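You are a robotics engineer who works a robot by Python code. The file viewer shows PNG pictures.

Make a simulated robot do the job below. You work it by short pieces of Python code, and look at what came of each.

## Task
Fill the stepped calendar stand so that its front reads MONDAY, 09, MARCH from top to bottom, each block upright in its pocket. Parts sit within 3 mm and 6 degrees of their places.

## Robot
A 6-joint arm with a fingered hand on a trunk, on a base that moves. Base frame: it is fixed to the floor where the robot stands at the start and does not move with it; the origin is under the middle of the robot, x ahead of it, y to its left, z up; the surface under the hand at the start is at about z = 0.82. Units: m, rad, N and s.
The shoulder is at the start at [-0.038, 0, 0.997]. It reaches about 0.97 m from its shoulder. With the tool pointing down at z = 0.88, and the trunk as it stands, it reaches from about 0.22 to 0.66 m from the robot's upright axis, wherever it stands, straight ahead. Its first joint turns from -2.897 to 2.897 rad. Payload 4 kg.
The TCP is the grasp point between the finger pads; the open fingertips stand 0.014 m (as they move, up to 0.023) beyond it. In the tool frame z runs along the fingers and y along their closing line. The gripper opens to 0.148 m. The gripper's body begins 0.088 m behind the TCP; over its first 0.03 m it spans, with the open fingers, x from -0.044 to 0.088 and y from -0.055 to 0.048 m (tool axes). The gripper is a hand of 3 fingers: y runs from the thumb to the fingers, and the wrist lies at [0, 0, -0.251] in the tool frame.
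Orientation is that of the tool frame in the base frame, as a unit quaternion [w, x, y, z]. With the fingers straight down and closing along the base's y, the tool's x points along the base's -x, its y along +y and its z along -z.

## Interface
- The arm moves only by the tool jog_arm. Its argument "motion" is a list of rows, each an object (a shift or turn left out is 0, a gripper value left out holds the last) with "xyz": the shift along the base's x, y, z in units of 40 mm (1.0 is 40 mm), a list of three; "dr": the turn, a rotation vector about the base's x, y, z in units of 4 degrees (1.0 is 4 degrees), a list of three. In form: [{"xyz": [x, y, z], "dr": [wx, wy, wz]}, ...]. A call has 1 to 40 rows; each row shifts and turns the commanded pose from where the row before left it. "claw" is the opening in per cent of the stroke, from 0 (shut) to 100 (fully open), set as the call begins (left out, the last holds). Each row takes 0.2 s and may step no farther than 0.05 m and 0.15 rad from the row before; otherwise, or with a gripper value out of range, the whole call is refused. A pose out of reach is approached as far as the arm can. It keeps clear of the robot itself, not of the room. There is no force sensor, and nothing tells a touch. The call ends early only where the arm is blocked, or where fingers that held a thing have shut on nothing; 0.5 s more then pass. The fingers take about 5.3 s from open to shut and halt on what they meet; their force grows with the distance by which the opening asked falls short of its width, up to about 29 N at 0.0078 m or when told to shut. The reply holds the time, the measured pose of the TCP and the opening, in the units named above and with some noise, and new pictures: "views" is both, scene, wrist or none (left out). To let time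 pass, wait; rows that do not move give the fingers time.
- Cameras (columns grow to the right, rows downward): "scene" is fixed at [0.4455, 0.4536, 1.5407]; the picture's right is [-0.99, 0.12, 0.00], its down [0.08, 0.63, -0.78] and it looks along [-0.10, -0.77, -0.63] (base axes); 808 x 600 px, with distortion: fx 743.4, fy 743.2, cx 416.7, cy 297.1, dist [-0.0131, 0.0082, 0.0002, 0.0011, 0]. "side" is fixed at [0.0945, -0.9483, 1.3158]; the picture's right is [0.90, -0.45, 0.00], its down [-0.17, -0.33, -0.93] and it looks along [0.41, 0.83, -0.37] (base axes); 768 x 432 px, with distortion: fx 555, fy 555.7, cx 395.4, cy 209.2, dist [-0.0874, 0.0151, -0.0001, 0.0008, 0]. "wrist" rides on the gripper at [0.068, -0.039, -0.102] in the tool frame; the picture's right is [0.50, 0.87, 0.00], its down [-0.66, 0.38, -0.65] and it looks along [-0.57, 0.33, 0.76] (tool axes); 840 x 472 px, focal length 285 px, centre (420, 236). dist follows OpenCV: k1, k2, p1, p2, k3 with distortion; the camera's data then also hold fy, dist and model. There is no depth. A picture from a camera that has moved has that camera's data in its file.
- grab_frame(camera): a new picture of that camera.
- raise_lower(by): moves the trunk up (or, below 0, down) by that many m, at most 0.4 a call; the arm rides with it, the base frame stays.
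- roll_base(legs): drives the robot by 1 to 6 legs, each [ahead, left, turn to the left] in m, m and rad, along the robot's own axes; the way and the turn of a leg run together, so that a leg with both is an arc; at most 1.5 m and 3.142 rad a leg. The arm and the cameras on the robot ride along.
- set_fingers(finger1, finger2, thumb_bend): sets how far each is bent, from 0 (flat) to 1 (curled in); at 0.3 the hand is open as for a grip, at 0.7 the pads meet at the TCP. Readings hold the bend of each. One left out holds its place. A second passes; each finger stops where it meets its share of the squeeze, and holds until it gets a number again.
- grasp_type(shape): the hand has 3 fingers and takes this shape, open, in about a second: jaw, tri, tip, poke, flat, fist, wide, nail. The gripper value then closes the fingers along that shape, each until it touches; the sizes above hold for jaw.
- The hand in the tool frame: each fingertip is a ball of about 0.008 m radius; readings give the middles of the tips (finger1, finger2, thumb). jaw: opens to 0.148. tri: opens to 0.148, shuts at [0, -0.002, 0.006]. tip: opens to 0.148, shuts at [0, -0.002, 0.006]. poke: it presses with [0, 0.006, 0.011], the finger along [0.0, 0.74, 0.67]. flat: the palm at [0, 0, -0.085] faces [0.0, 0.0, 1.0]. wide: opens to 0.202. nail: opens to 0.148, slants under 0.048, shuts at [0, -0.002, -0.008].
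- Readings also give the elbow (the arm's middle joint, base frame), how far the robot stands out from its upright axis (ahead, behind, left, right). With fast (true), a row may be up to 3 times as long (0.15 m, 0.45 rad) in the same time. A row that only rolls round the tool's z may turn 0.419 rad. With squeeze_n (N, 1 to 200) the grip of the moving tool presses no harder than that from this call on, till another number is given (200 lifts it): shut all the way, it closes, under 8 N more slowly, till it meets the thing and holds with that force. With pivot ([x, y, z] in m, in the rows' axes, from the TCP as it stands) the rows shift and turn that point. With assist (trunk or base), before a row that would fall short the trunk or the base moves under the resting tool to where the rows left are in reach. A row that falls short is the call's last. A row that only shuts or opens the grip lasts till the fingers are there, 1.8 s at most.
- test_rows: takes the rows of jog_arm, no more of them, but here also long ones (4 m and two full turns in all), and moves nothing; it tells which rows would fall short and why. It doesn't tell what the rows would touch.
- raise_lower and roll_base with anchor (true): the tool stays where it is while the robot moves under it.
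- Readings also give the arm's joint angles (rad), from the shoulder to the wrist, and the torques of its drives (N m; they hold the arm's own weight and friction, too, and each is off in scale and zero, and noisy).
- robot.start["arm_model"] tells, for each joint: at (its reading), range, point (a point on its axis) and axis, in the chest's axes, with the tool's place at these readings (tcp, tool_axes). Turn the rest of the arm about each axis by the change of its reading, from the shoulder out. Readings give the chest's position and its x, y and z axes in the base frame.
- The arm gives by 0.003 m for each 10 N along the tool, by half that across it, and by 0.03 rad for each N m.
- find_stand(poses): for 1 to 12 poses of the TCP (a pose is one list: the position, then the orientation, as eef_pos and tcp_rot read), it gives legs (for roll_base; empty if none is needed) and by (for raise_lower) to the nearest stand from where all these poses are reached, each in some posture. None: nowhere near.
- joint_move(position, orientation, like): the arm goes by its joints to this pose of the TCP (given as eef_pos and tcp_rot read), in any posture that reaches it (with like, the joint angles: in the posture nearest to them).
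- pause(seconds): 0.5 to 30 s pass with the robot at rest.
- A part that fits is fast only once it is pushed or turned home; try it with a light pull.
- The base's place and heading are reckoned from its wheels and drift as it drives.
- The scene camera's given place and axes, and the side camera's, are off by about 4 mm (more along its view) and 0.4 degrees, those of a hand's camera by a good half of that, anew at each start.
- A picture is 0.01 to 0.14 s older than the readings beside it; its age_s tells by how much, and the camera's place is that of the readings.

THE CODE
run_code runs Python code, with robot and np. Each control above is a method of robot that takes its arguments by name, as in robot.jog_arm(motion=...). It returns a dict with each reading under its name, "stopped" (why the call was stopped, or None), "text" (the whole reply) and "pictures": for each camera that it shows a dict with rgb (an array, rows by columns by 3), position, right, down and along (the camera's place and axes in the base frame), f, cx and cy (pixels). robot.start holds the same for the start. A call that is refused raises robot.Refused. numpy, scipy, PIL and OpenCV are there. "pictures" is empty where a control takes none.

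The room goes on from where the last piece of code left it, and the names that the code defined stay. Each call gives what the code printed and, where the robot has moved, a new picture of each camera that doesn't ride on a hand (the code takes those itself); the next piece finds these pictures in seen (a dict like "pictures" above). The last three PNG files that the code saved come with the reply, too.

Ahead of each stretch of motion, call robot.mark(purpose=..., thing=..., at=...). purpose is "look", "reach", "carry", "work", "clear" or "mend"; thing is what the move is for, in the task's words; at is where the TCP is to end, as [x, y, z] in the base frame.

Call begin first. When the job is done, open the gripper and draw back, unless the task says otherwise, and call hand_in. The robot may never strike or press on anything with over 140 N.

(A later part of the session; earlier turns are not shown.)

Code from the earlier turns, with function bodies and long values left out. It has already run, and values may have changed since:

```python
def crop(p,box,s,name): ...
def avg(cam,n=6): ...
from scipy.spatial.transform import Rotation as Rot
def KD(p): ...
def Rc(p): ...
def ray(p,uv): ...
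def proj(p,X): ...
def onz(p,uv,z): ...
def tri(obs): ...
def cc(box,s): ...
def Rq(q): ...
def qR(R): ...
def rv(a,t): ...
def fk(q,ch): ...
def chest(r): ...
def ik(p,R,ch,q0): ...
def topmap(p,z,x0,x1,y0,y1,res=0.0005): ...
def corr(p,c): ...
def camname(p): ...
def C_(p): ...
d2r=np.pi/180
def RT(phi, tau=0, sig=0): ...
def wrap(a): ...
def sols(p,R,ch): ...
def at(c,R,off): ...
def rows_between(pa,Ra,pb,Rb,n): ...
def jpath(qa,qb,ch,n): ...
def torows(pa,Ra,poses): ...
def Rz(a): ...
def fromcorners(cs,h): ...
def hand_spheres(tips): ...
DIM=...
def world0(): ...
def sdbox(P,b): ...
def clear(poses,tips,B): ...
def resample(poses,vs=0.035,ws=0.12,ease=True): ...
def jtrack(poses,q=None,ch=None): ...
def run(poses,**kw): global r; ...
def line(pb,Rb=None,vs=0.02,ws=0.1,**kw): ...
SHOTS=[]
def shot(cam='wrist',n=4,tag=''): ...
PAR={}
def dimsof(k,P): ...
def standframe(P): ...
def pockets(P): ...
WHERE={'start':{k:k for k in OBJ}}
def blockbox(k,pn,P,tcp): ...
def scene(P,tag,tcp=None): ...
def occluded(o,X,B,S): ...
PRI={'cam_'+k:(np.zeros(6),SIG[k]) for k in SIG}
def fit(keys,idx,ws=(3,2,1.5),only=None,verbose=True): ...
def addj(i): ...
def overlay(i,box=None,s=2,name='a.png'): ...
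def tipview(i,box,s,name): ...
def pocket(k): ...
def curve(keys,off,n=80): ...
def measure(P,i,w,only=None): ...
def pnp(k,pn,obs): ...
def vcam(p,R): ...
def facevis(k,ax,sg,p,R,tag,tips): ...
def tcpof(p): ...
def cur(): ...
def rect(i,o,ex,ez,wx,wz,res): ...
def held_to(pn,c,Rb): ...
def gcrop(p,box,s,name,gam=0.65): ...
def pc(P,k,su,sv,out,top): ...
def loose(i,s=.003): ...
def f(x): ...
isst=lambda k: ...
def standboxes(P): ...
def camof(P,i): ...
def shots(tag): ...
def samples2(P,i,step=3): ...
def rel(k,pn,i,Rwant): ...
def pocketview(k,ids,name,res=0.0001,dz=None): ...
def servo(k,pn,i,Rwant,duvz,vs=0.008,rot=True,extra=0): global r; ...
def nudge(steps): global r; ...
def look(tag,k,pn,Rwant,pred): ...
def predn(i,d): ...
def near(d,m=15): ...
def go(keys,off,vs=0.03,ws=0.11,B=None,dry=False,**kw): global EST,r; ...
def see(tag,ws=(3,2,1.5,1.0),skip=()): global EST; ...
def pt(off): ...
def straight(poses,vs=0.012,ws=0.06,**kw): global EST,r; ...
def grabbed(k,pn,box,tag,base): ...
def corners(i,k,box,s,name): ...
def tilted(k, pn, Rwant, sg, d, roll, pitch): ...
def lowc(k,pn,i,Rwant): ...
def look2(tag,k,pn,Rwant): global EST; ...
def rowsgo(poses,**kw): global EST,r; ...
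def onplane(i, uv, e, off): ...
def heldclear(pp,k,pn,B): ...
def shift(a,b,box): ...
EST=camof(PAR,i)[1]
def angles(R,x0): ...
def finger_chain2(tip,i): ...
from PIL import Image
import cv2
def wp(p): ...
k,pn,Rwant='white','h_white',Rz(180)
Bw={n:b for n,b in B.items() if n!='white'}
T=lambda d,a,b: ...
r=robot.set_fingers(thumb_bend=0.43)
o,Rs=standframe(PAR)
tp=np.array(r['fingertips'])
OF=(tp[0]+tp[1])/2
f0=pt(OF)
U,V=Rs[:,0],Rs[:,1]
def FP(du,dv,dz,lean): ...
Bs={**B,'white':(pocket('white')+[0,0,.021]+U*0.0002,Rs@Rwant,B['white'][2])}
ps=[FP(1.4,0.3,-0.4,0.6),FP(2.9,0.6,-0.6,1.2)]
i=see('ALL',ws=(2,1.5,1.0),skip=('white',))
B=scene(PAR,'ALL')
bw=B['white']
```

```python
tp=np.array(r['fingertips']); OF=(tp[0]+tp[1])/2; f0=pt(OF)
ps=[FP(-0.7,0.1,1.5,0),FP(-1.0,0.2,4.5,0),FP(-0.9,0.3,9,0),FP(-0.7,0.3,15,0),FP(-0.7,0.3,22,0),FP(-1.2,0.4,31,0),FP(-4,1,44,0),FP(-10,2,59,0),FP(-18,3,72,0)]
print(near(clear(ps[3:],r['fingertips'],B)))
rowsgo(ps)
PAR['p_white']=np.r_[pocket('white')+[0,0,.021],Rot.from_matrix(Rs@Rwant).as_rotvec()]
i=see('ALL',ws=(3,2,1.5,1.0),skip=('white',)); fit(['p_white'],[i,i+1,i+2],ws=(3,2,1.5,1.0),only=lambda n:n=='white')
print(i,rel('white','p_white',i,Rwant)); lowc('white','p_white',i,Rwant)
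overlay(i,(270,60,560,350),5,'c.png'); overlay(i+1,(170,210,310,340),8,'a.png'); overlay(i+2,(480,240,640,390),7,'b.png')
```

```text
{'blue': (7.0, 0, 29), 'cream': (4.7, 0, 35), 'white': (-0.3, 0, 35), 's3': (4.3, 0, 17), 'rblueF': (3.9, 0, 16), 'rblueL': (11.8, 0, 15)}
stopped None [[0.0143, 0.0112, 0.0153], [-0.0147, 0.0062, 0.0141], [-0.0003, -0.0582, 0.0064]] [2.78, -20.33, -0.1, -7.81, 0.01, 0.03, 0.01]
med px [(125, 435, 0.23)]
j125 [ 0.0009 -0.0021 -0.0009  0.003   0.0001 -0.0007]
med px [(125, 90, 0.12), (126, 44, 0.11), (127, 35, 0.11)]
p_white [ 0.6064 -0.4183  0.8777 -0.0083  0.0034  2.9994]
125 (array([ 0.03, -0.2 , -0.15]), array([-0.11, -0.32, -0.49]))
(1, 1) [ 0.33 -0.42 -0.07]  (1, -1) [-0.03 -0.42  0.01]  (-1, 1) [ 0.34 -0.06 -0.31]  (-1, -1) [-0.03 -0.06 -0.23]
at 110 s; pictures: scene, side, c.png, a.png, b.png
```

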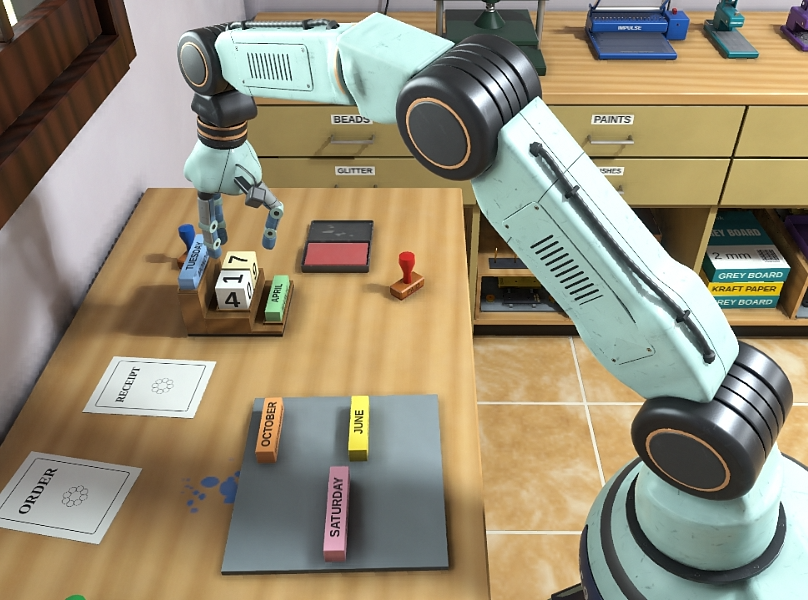

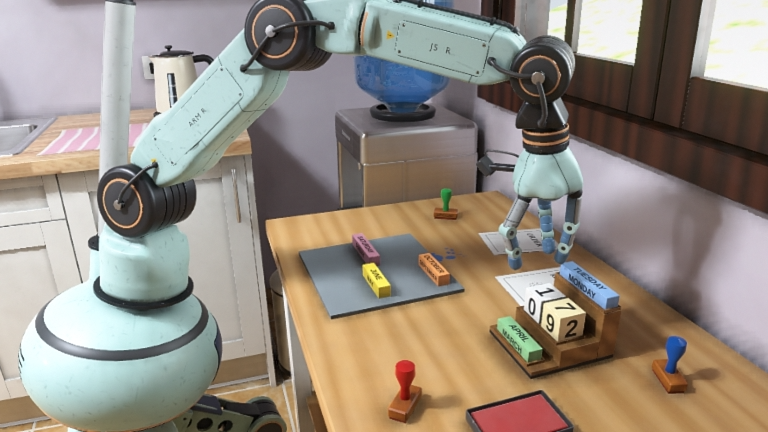

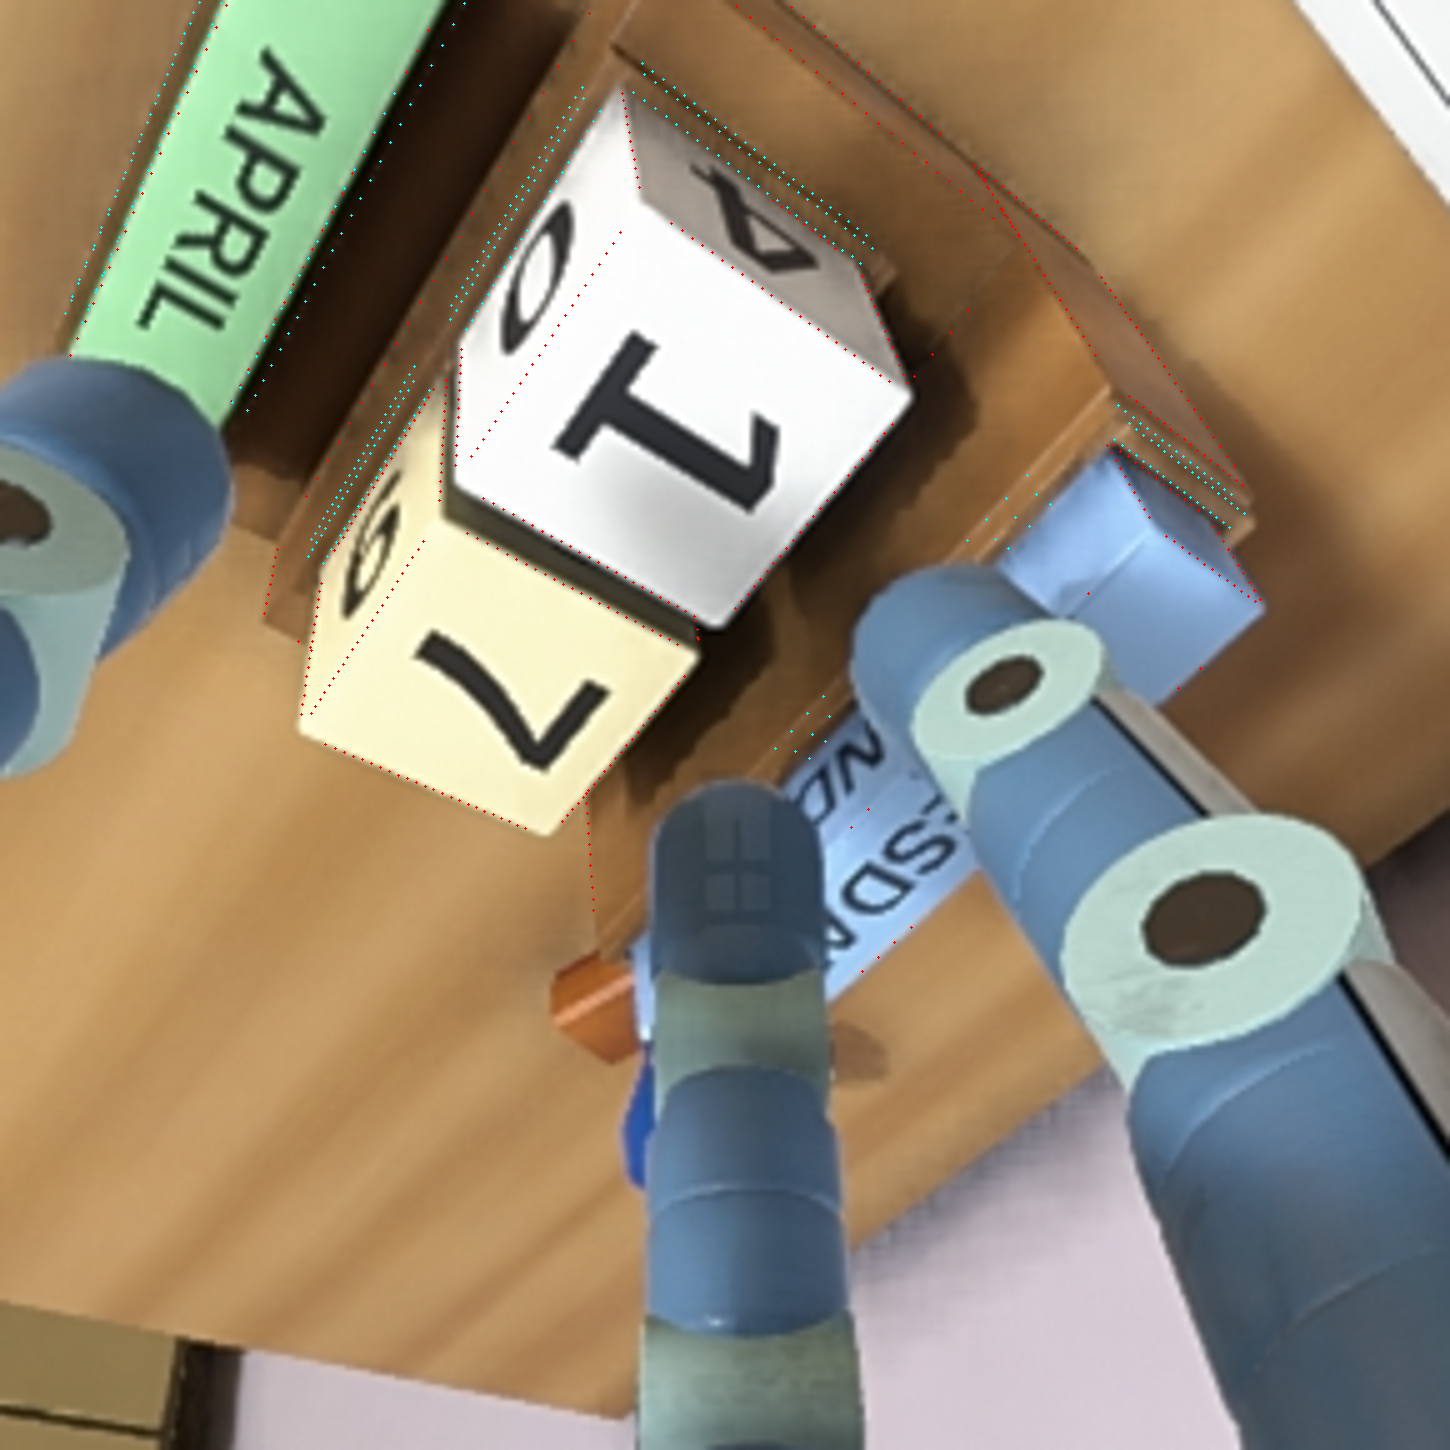

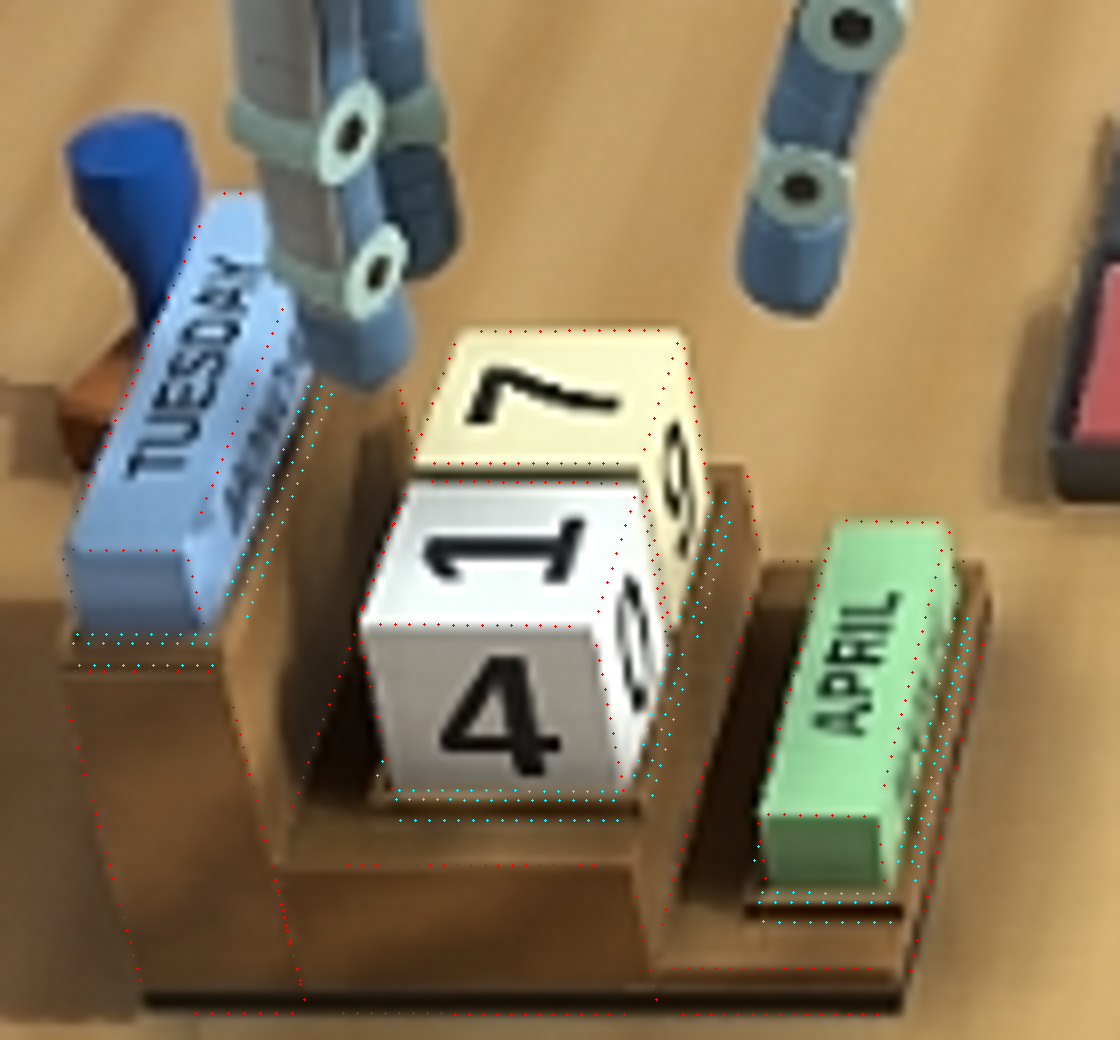

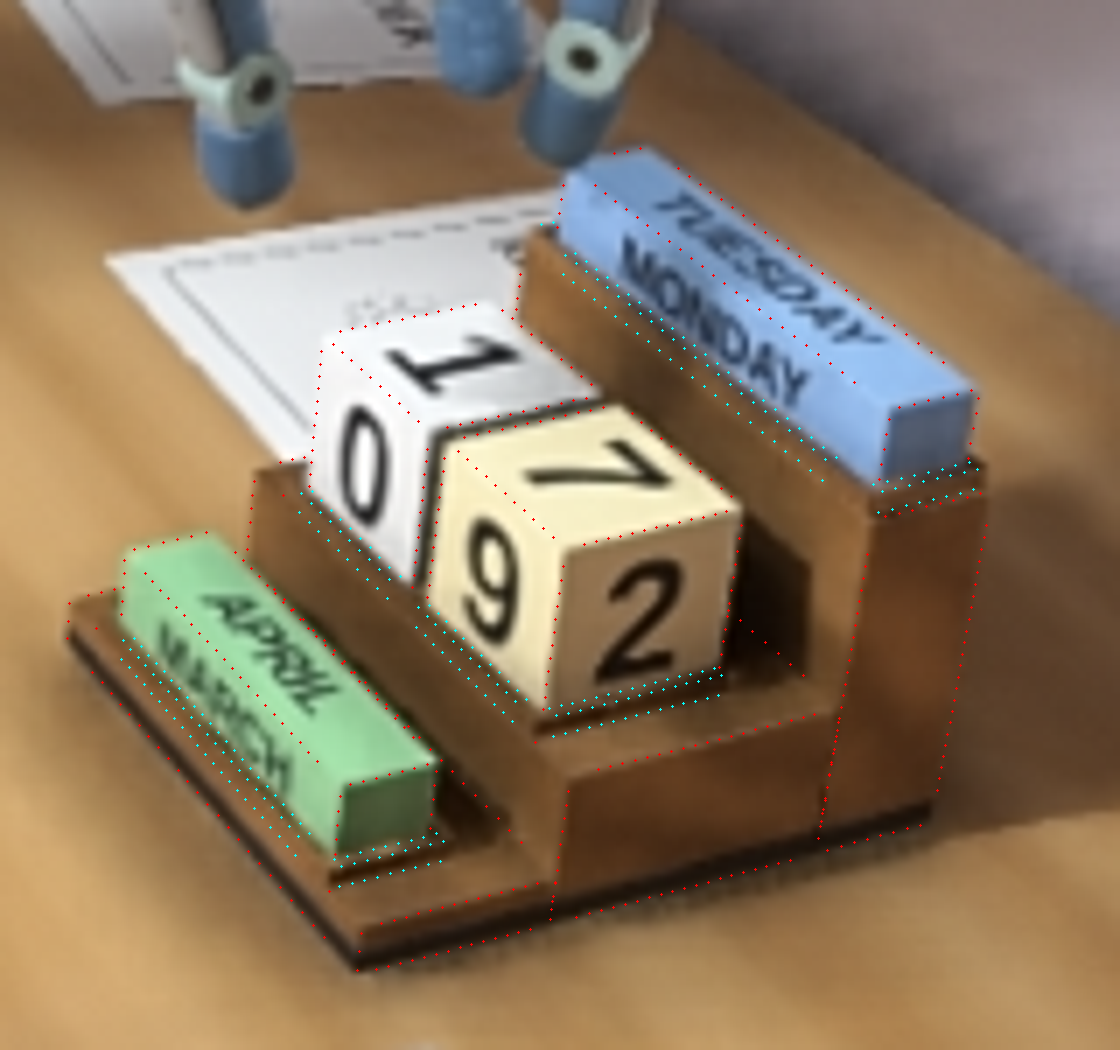

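```python
robot.mark(purpose='clear',thing='calendar stand',at=[0.49,-0.36,1.04])
r=robot.grasp_type(shape='jaw'); print(r['fingertips'])
straight([(np.array([0.49,-0.36,1.04]),EST[1])],vs=0.025)
i=see('ALL',ws=(4,3,2,1.5,1.0))
names=['p_blue','p_white','p_cream','p_green']
for n in names: PRI[n]=(PAR[n].copy(),np.array([.003]*3+[.05]*3))
fit(names+['j%d'%i],[125,i,i+1,i+2],ws=(2,1.5,1.0),verbose=False)
o,Rs=standframe(PAR)
for n in names:
    kk=n[2:]; b=blockbox(kk,n,PAR,EST); print(kk,rel(kk,n,i,np.round(Rs.T@b[1])))
# front view of the stand, unwarped from the wrist and side pictures
rows=[]
for kk,W,H in [('blue',.056,.013),('white',.056,.024),('green',.056,.013)]:
    c0=pocket(kk) if kk!='white' else (pocket('white')+pocket('cream'))/2
    c0=c0+Rs@np.array([-DIM[kk][0]/2,0,DIM[kk][2]/2]); Y,Z=np.meshgrid(np.arange(W,-W,-.0002),np.arange(H,-H,-.0002)); P=c0+np.c_[0*Y.ravel(),Y.ravel(),Z.ravel()]@Rs.T; row=[]
    for j in (i,i+2):
        q=proj(camof(PAR,j)[0],P).reshape(*Y.shape,2).astype(np.float32); row.append(cv2.remap(np.array(SHOTS[j]['rgb']).astype(np.uint8),q[...,0],q[...,1],cv2.INTER_CUBIC))
    rows.append(np.hstack(row))
Image.fromarray(np.vstack(rows)).save('a.png')
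st=robot.start['pictures']; print(st.keys())
Image.fromarray(np.hstack([st['scene']['rgb'],np.array(SHOTS[i+1]['rgb']).astype(np.uint8)])).save('b.png')
Image.fromarray(np.array(SHOTS[i]['rgb']).astype(np.uint8)).resize((1680,944),Image.LANCZOS).save('c.png')
```

```text
[[0.0696, 0.0404, 0.0071], [-0.07, 0.0401, 0.0066], [0.0009, -0.0815, 0.0072]]
7 stopped None err [-0.9  2.   1.4] [[0.0711, 0.0406, 0.0056], [-0.0702, 0.0418, 0.0057], [-0.0001, -0.0819, 0.0059]] [1.65, -13.68, -0.11, -8.06, -0.01, 0.0, 0.04]
med px [(128, 360, 0.24)]
j128 [-0.001  -0.0012 -0.0019  0.0007 -0.0015 -0.0019]
blue (array([ 0.78, -0.69, -0.23]), array([ 0.11, -0.68, -0.02]))
white (array([ 0.  , -0.23, -0.08]), array([-0.29, -0.35, -0.46]))
cream (array([ 0.3 , -0.7 , -0.01]), array([-0.1 ,  0.27, -0.32]))
green (array([-0.25, -0.31,  0.08]), array([ 0.33, -1.97,  0.12]))
dict_keys(['scene', 'wrist', 'side'])
at 113 s; pictures: scene, side, a.png, b.png, c.png
```

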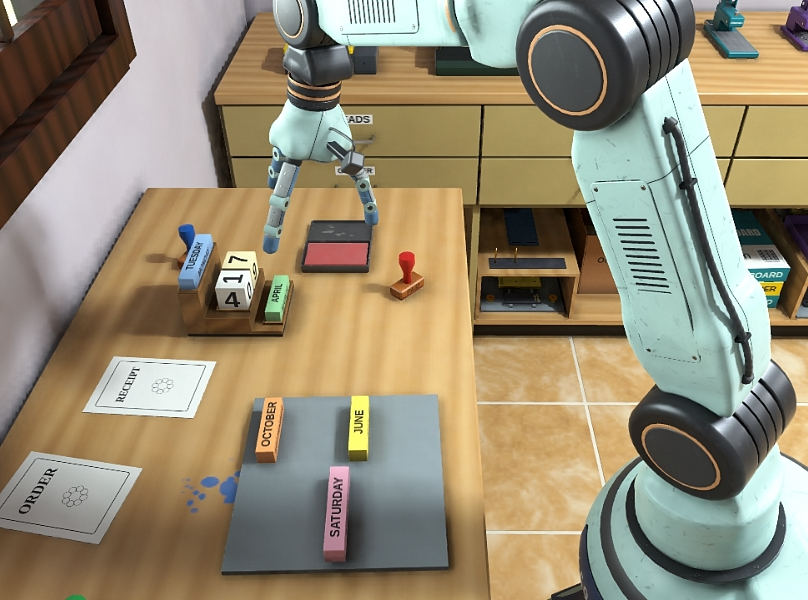

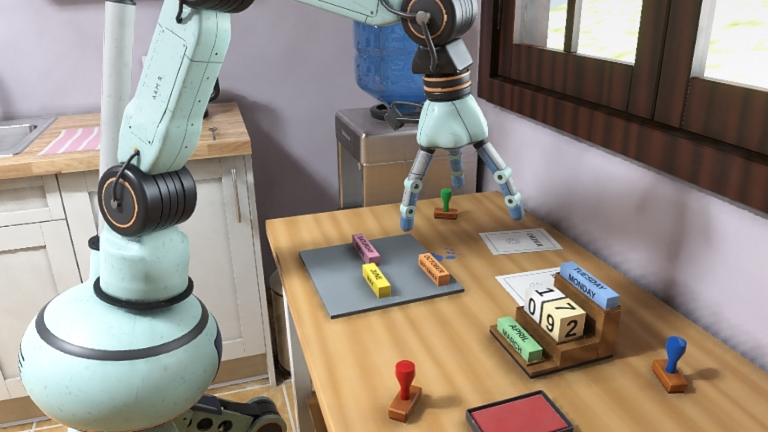

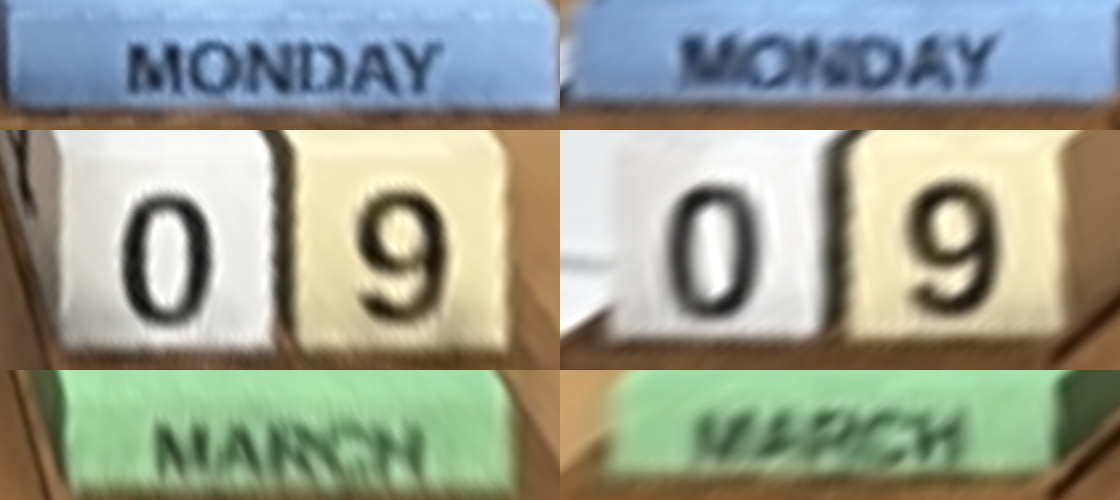

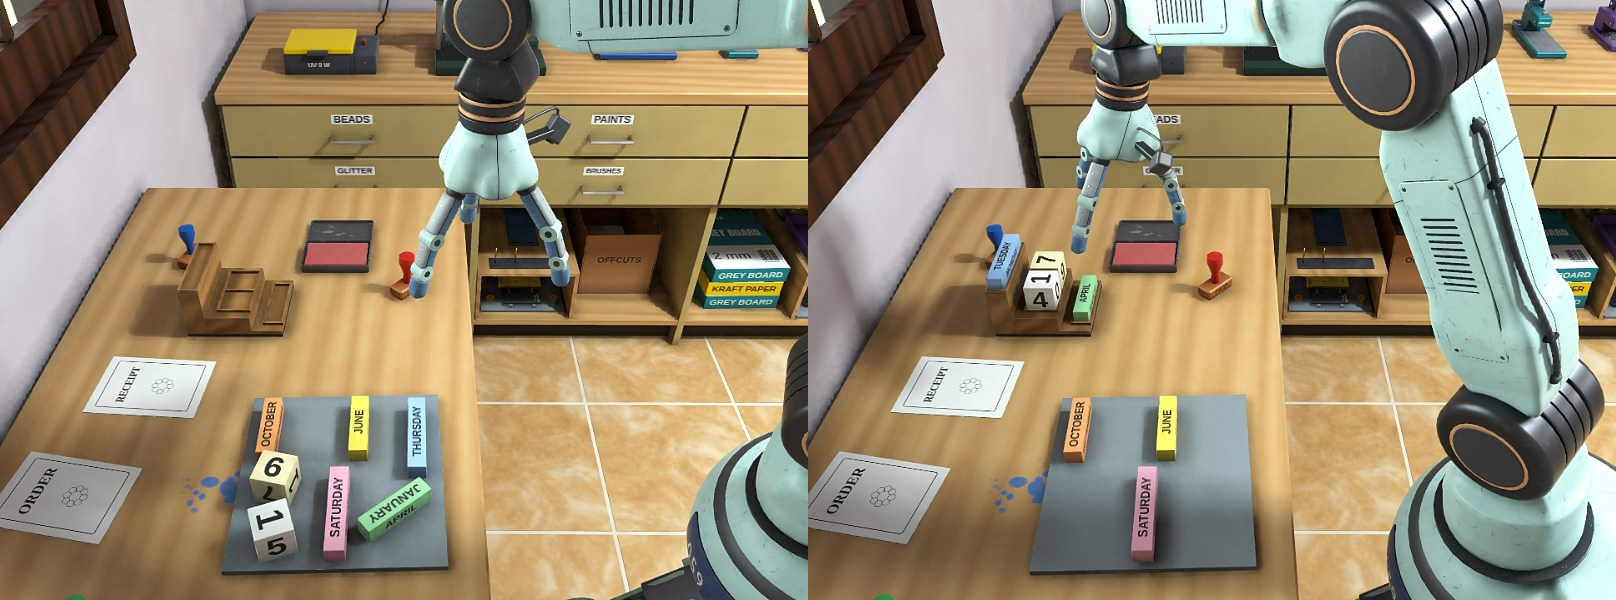

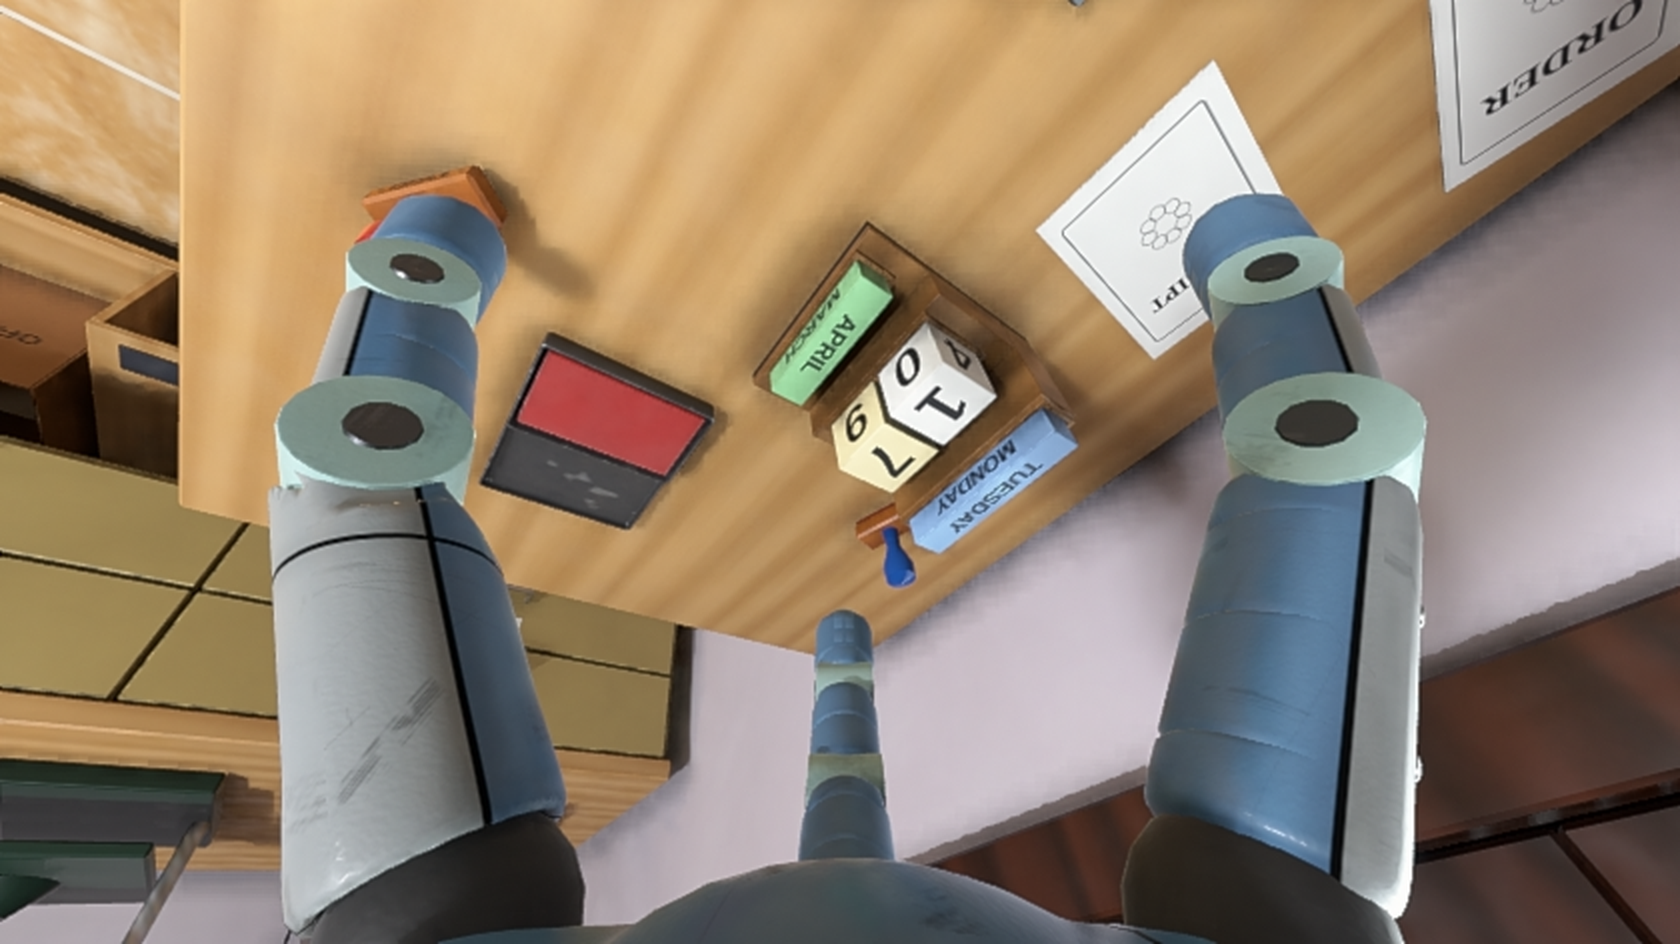

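Request:
hand_in()

```text
Handed in.
```

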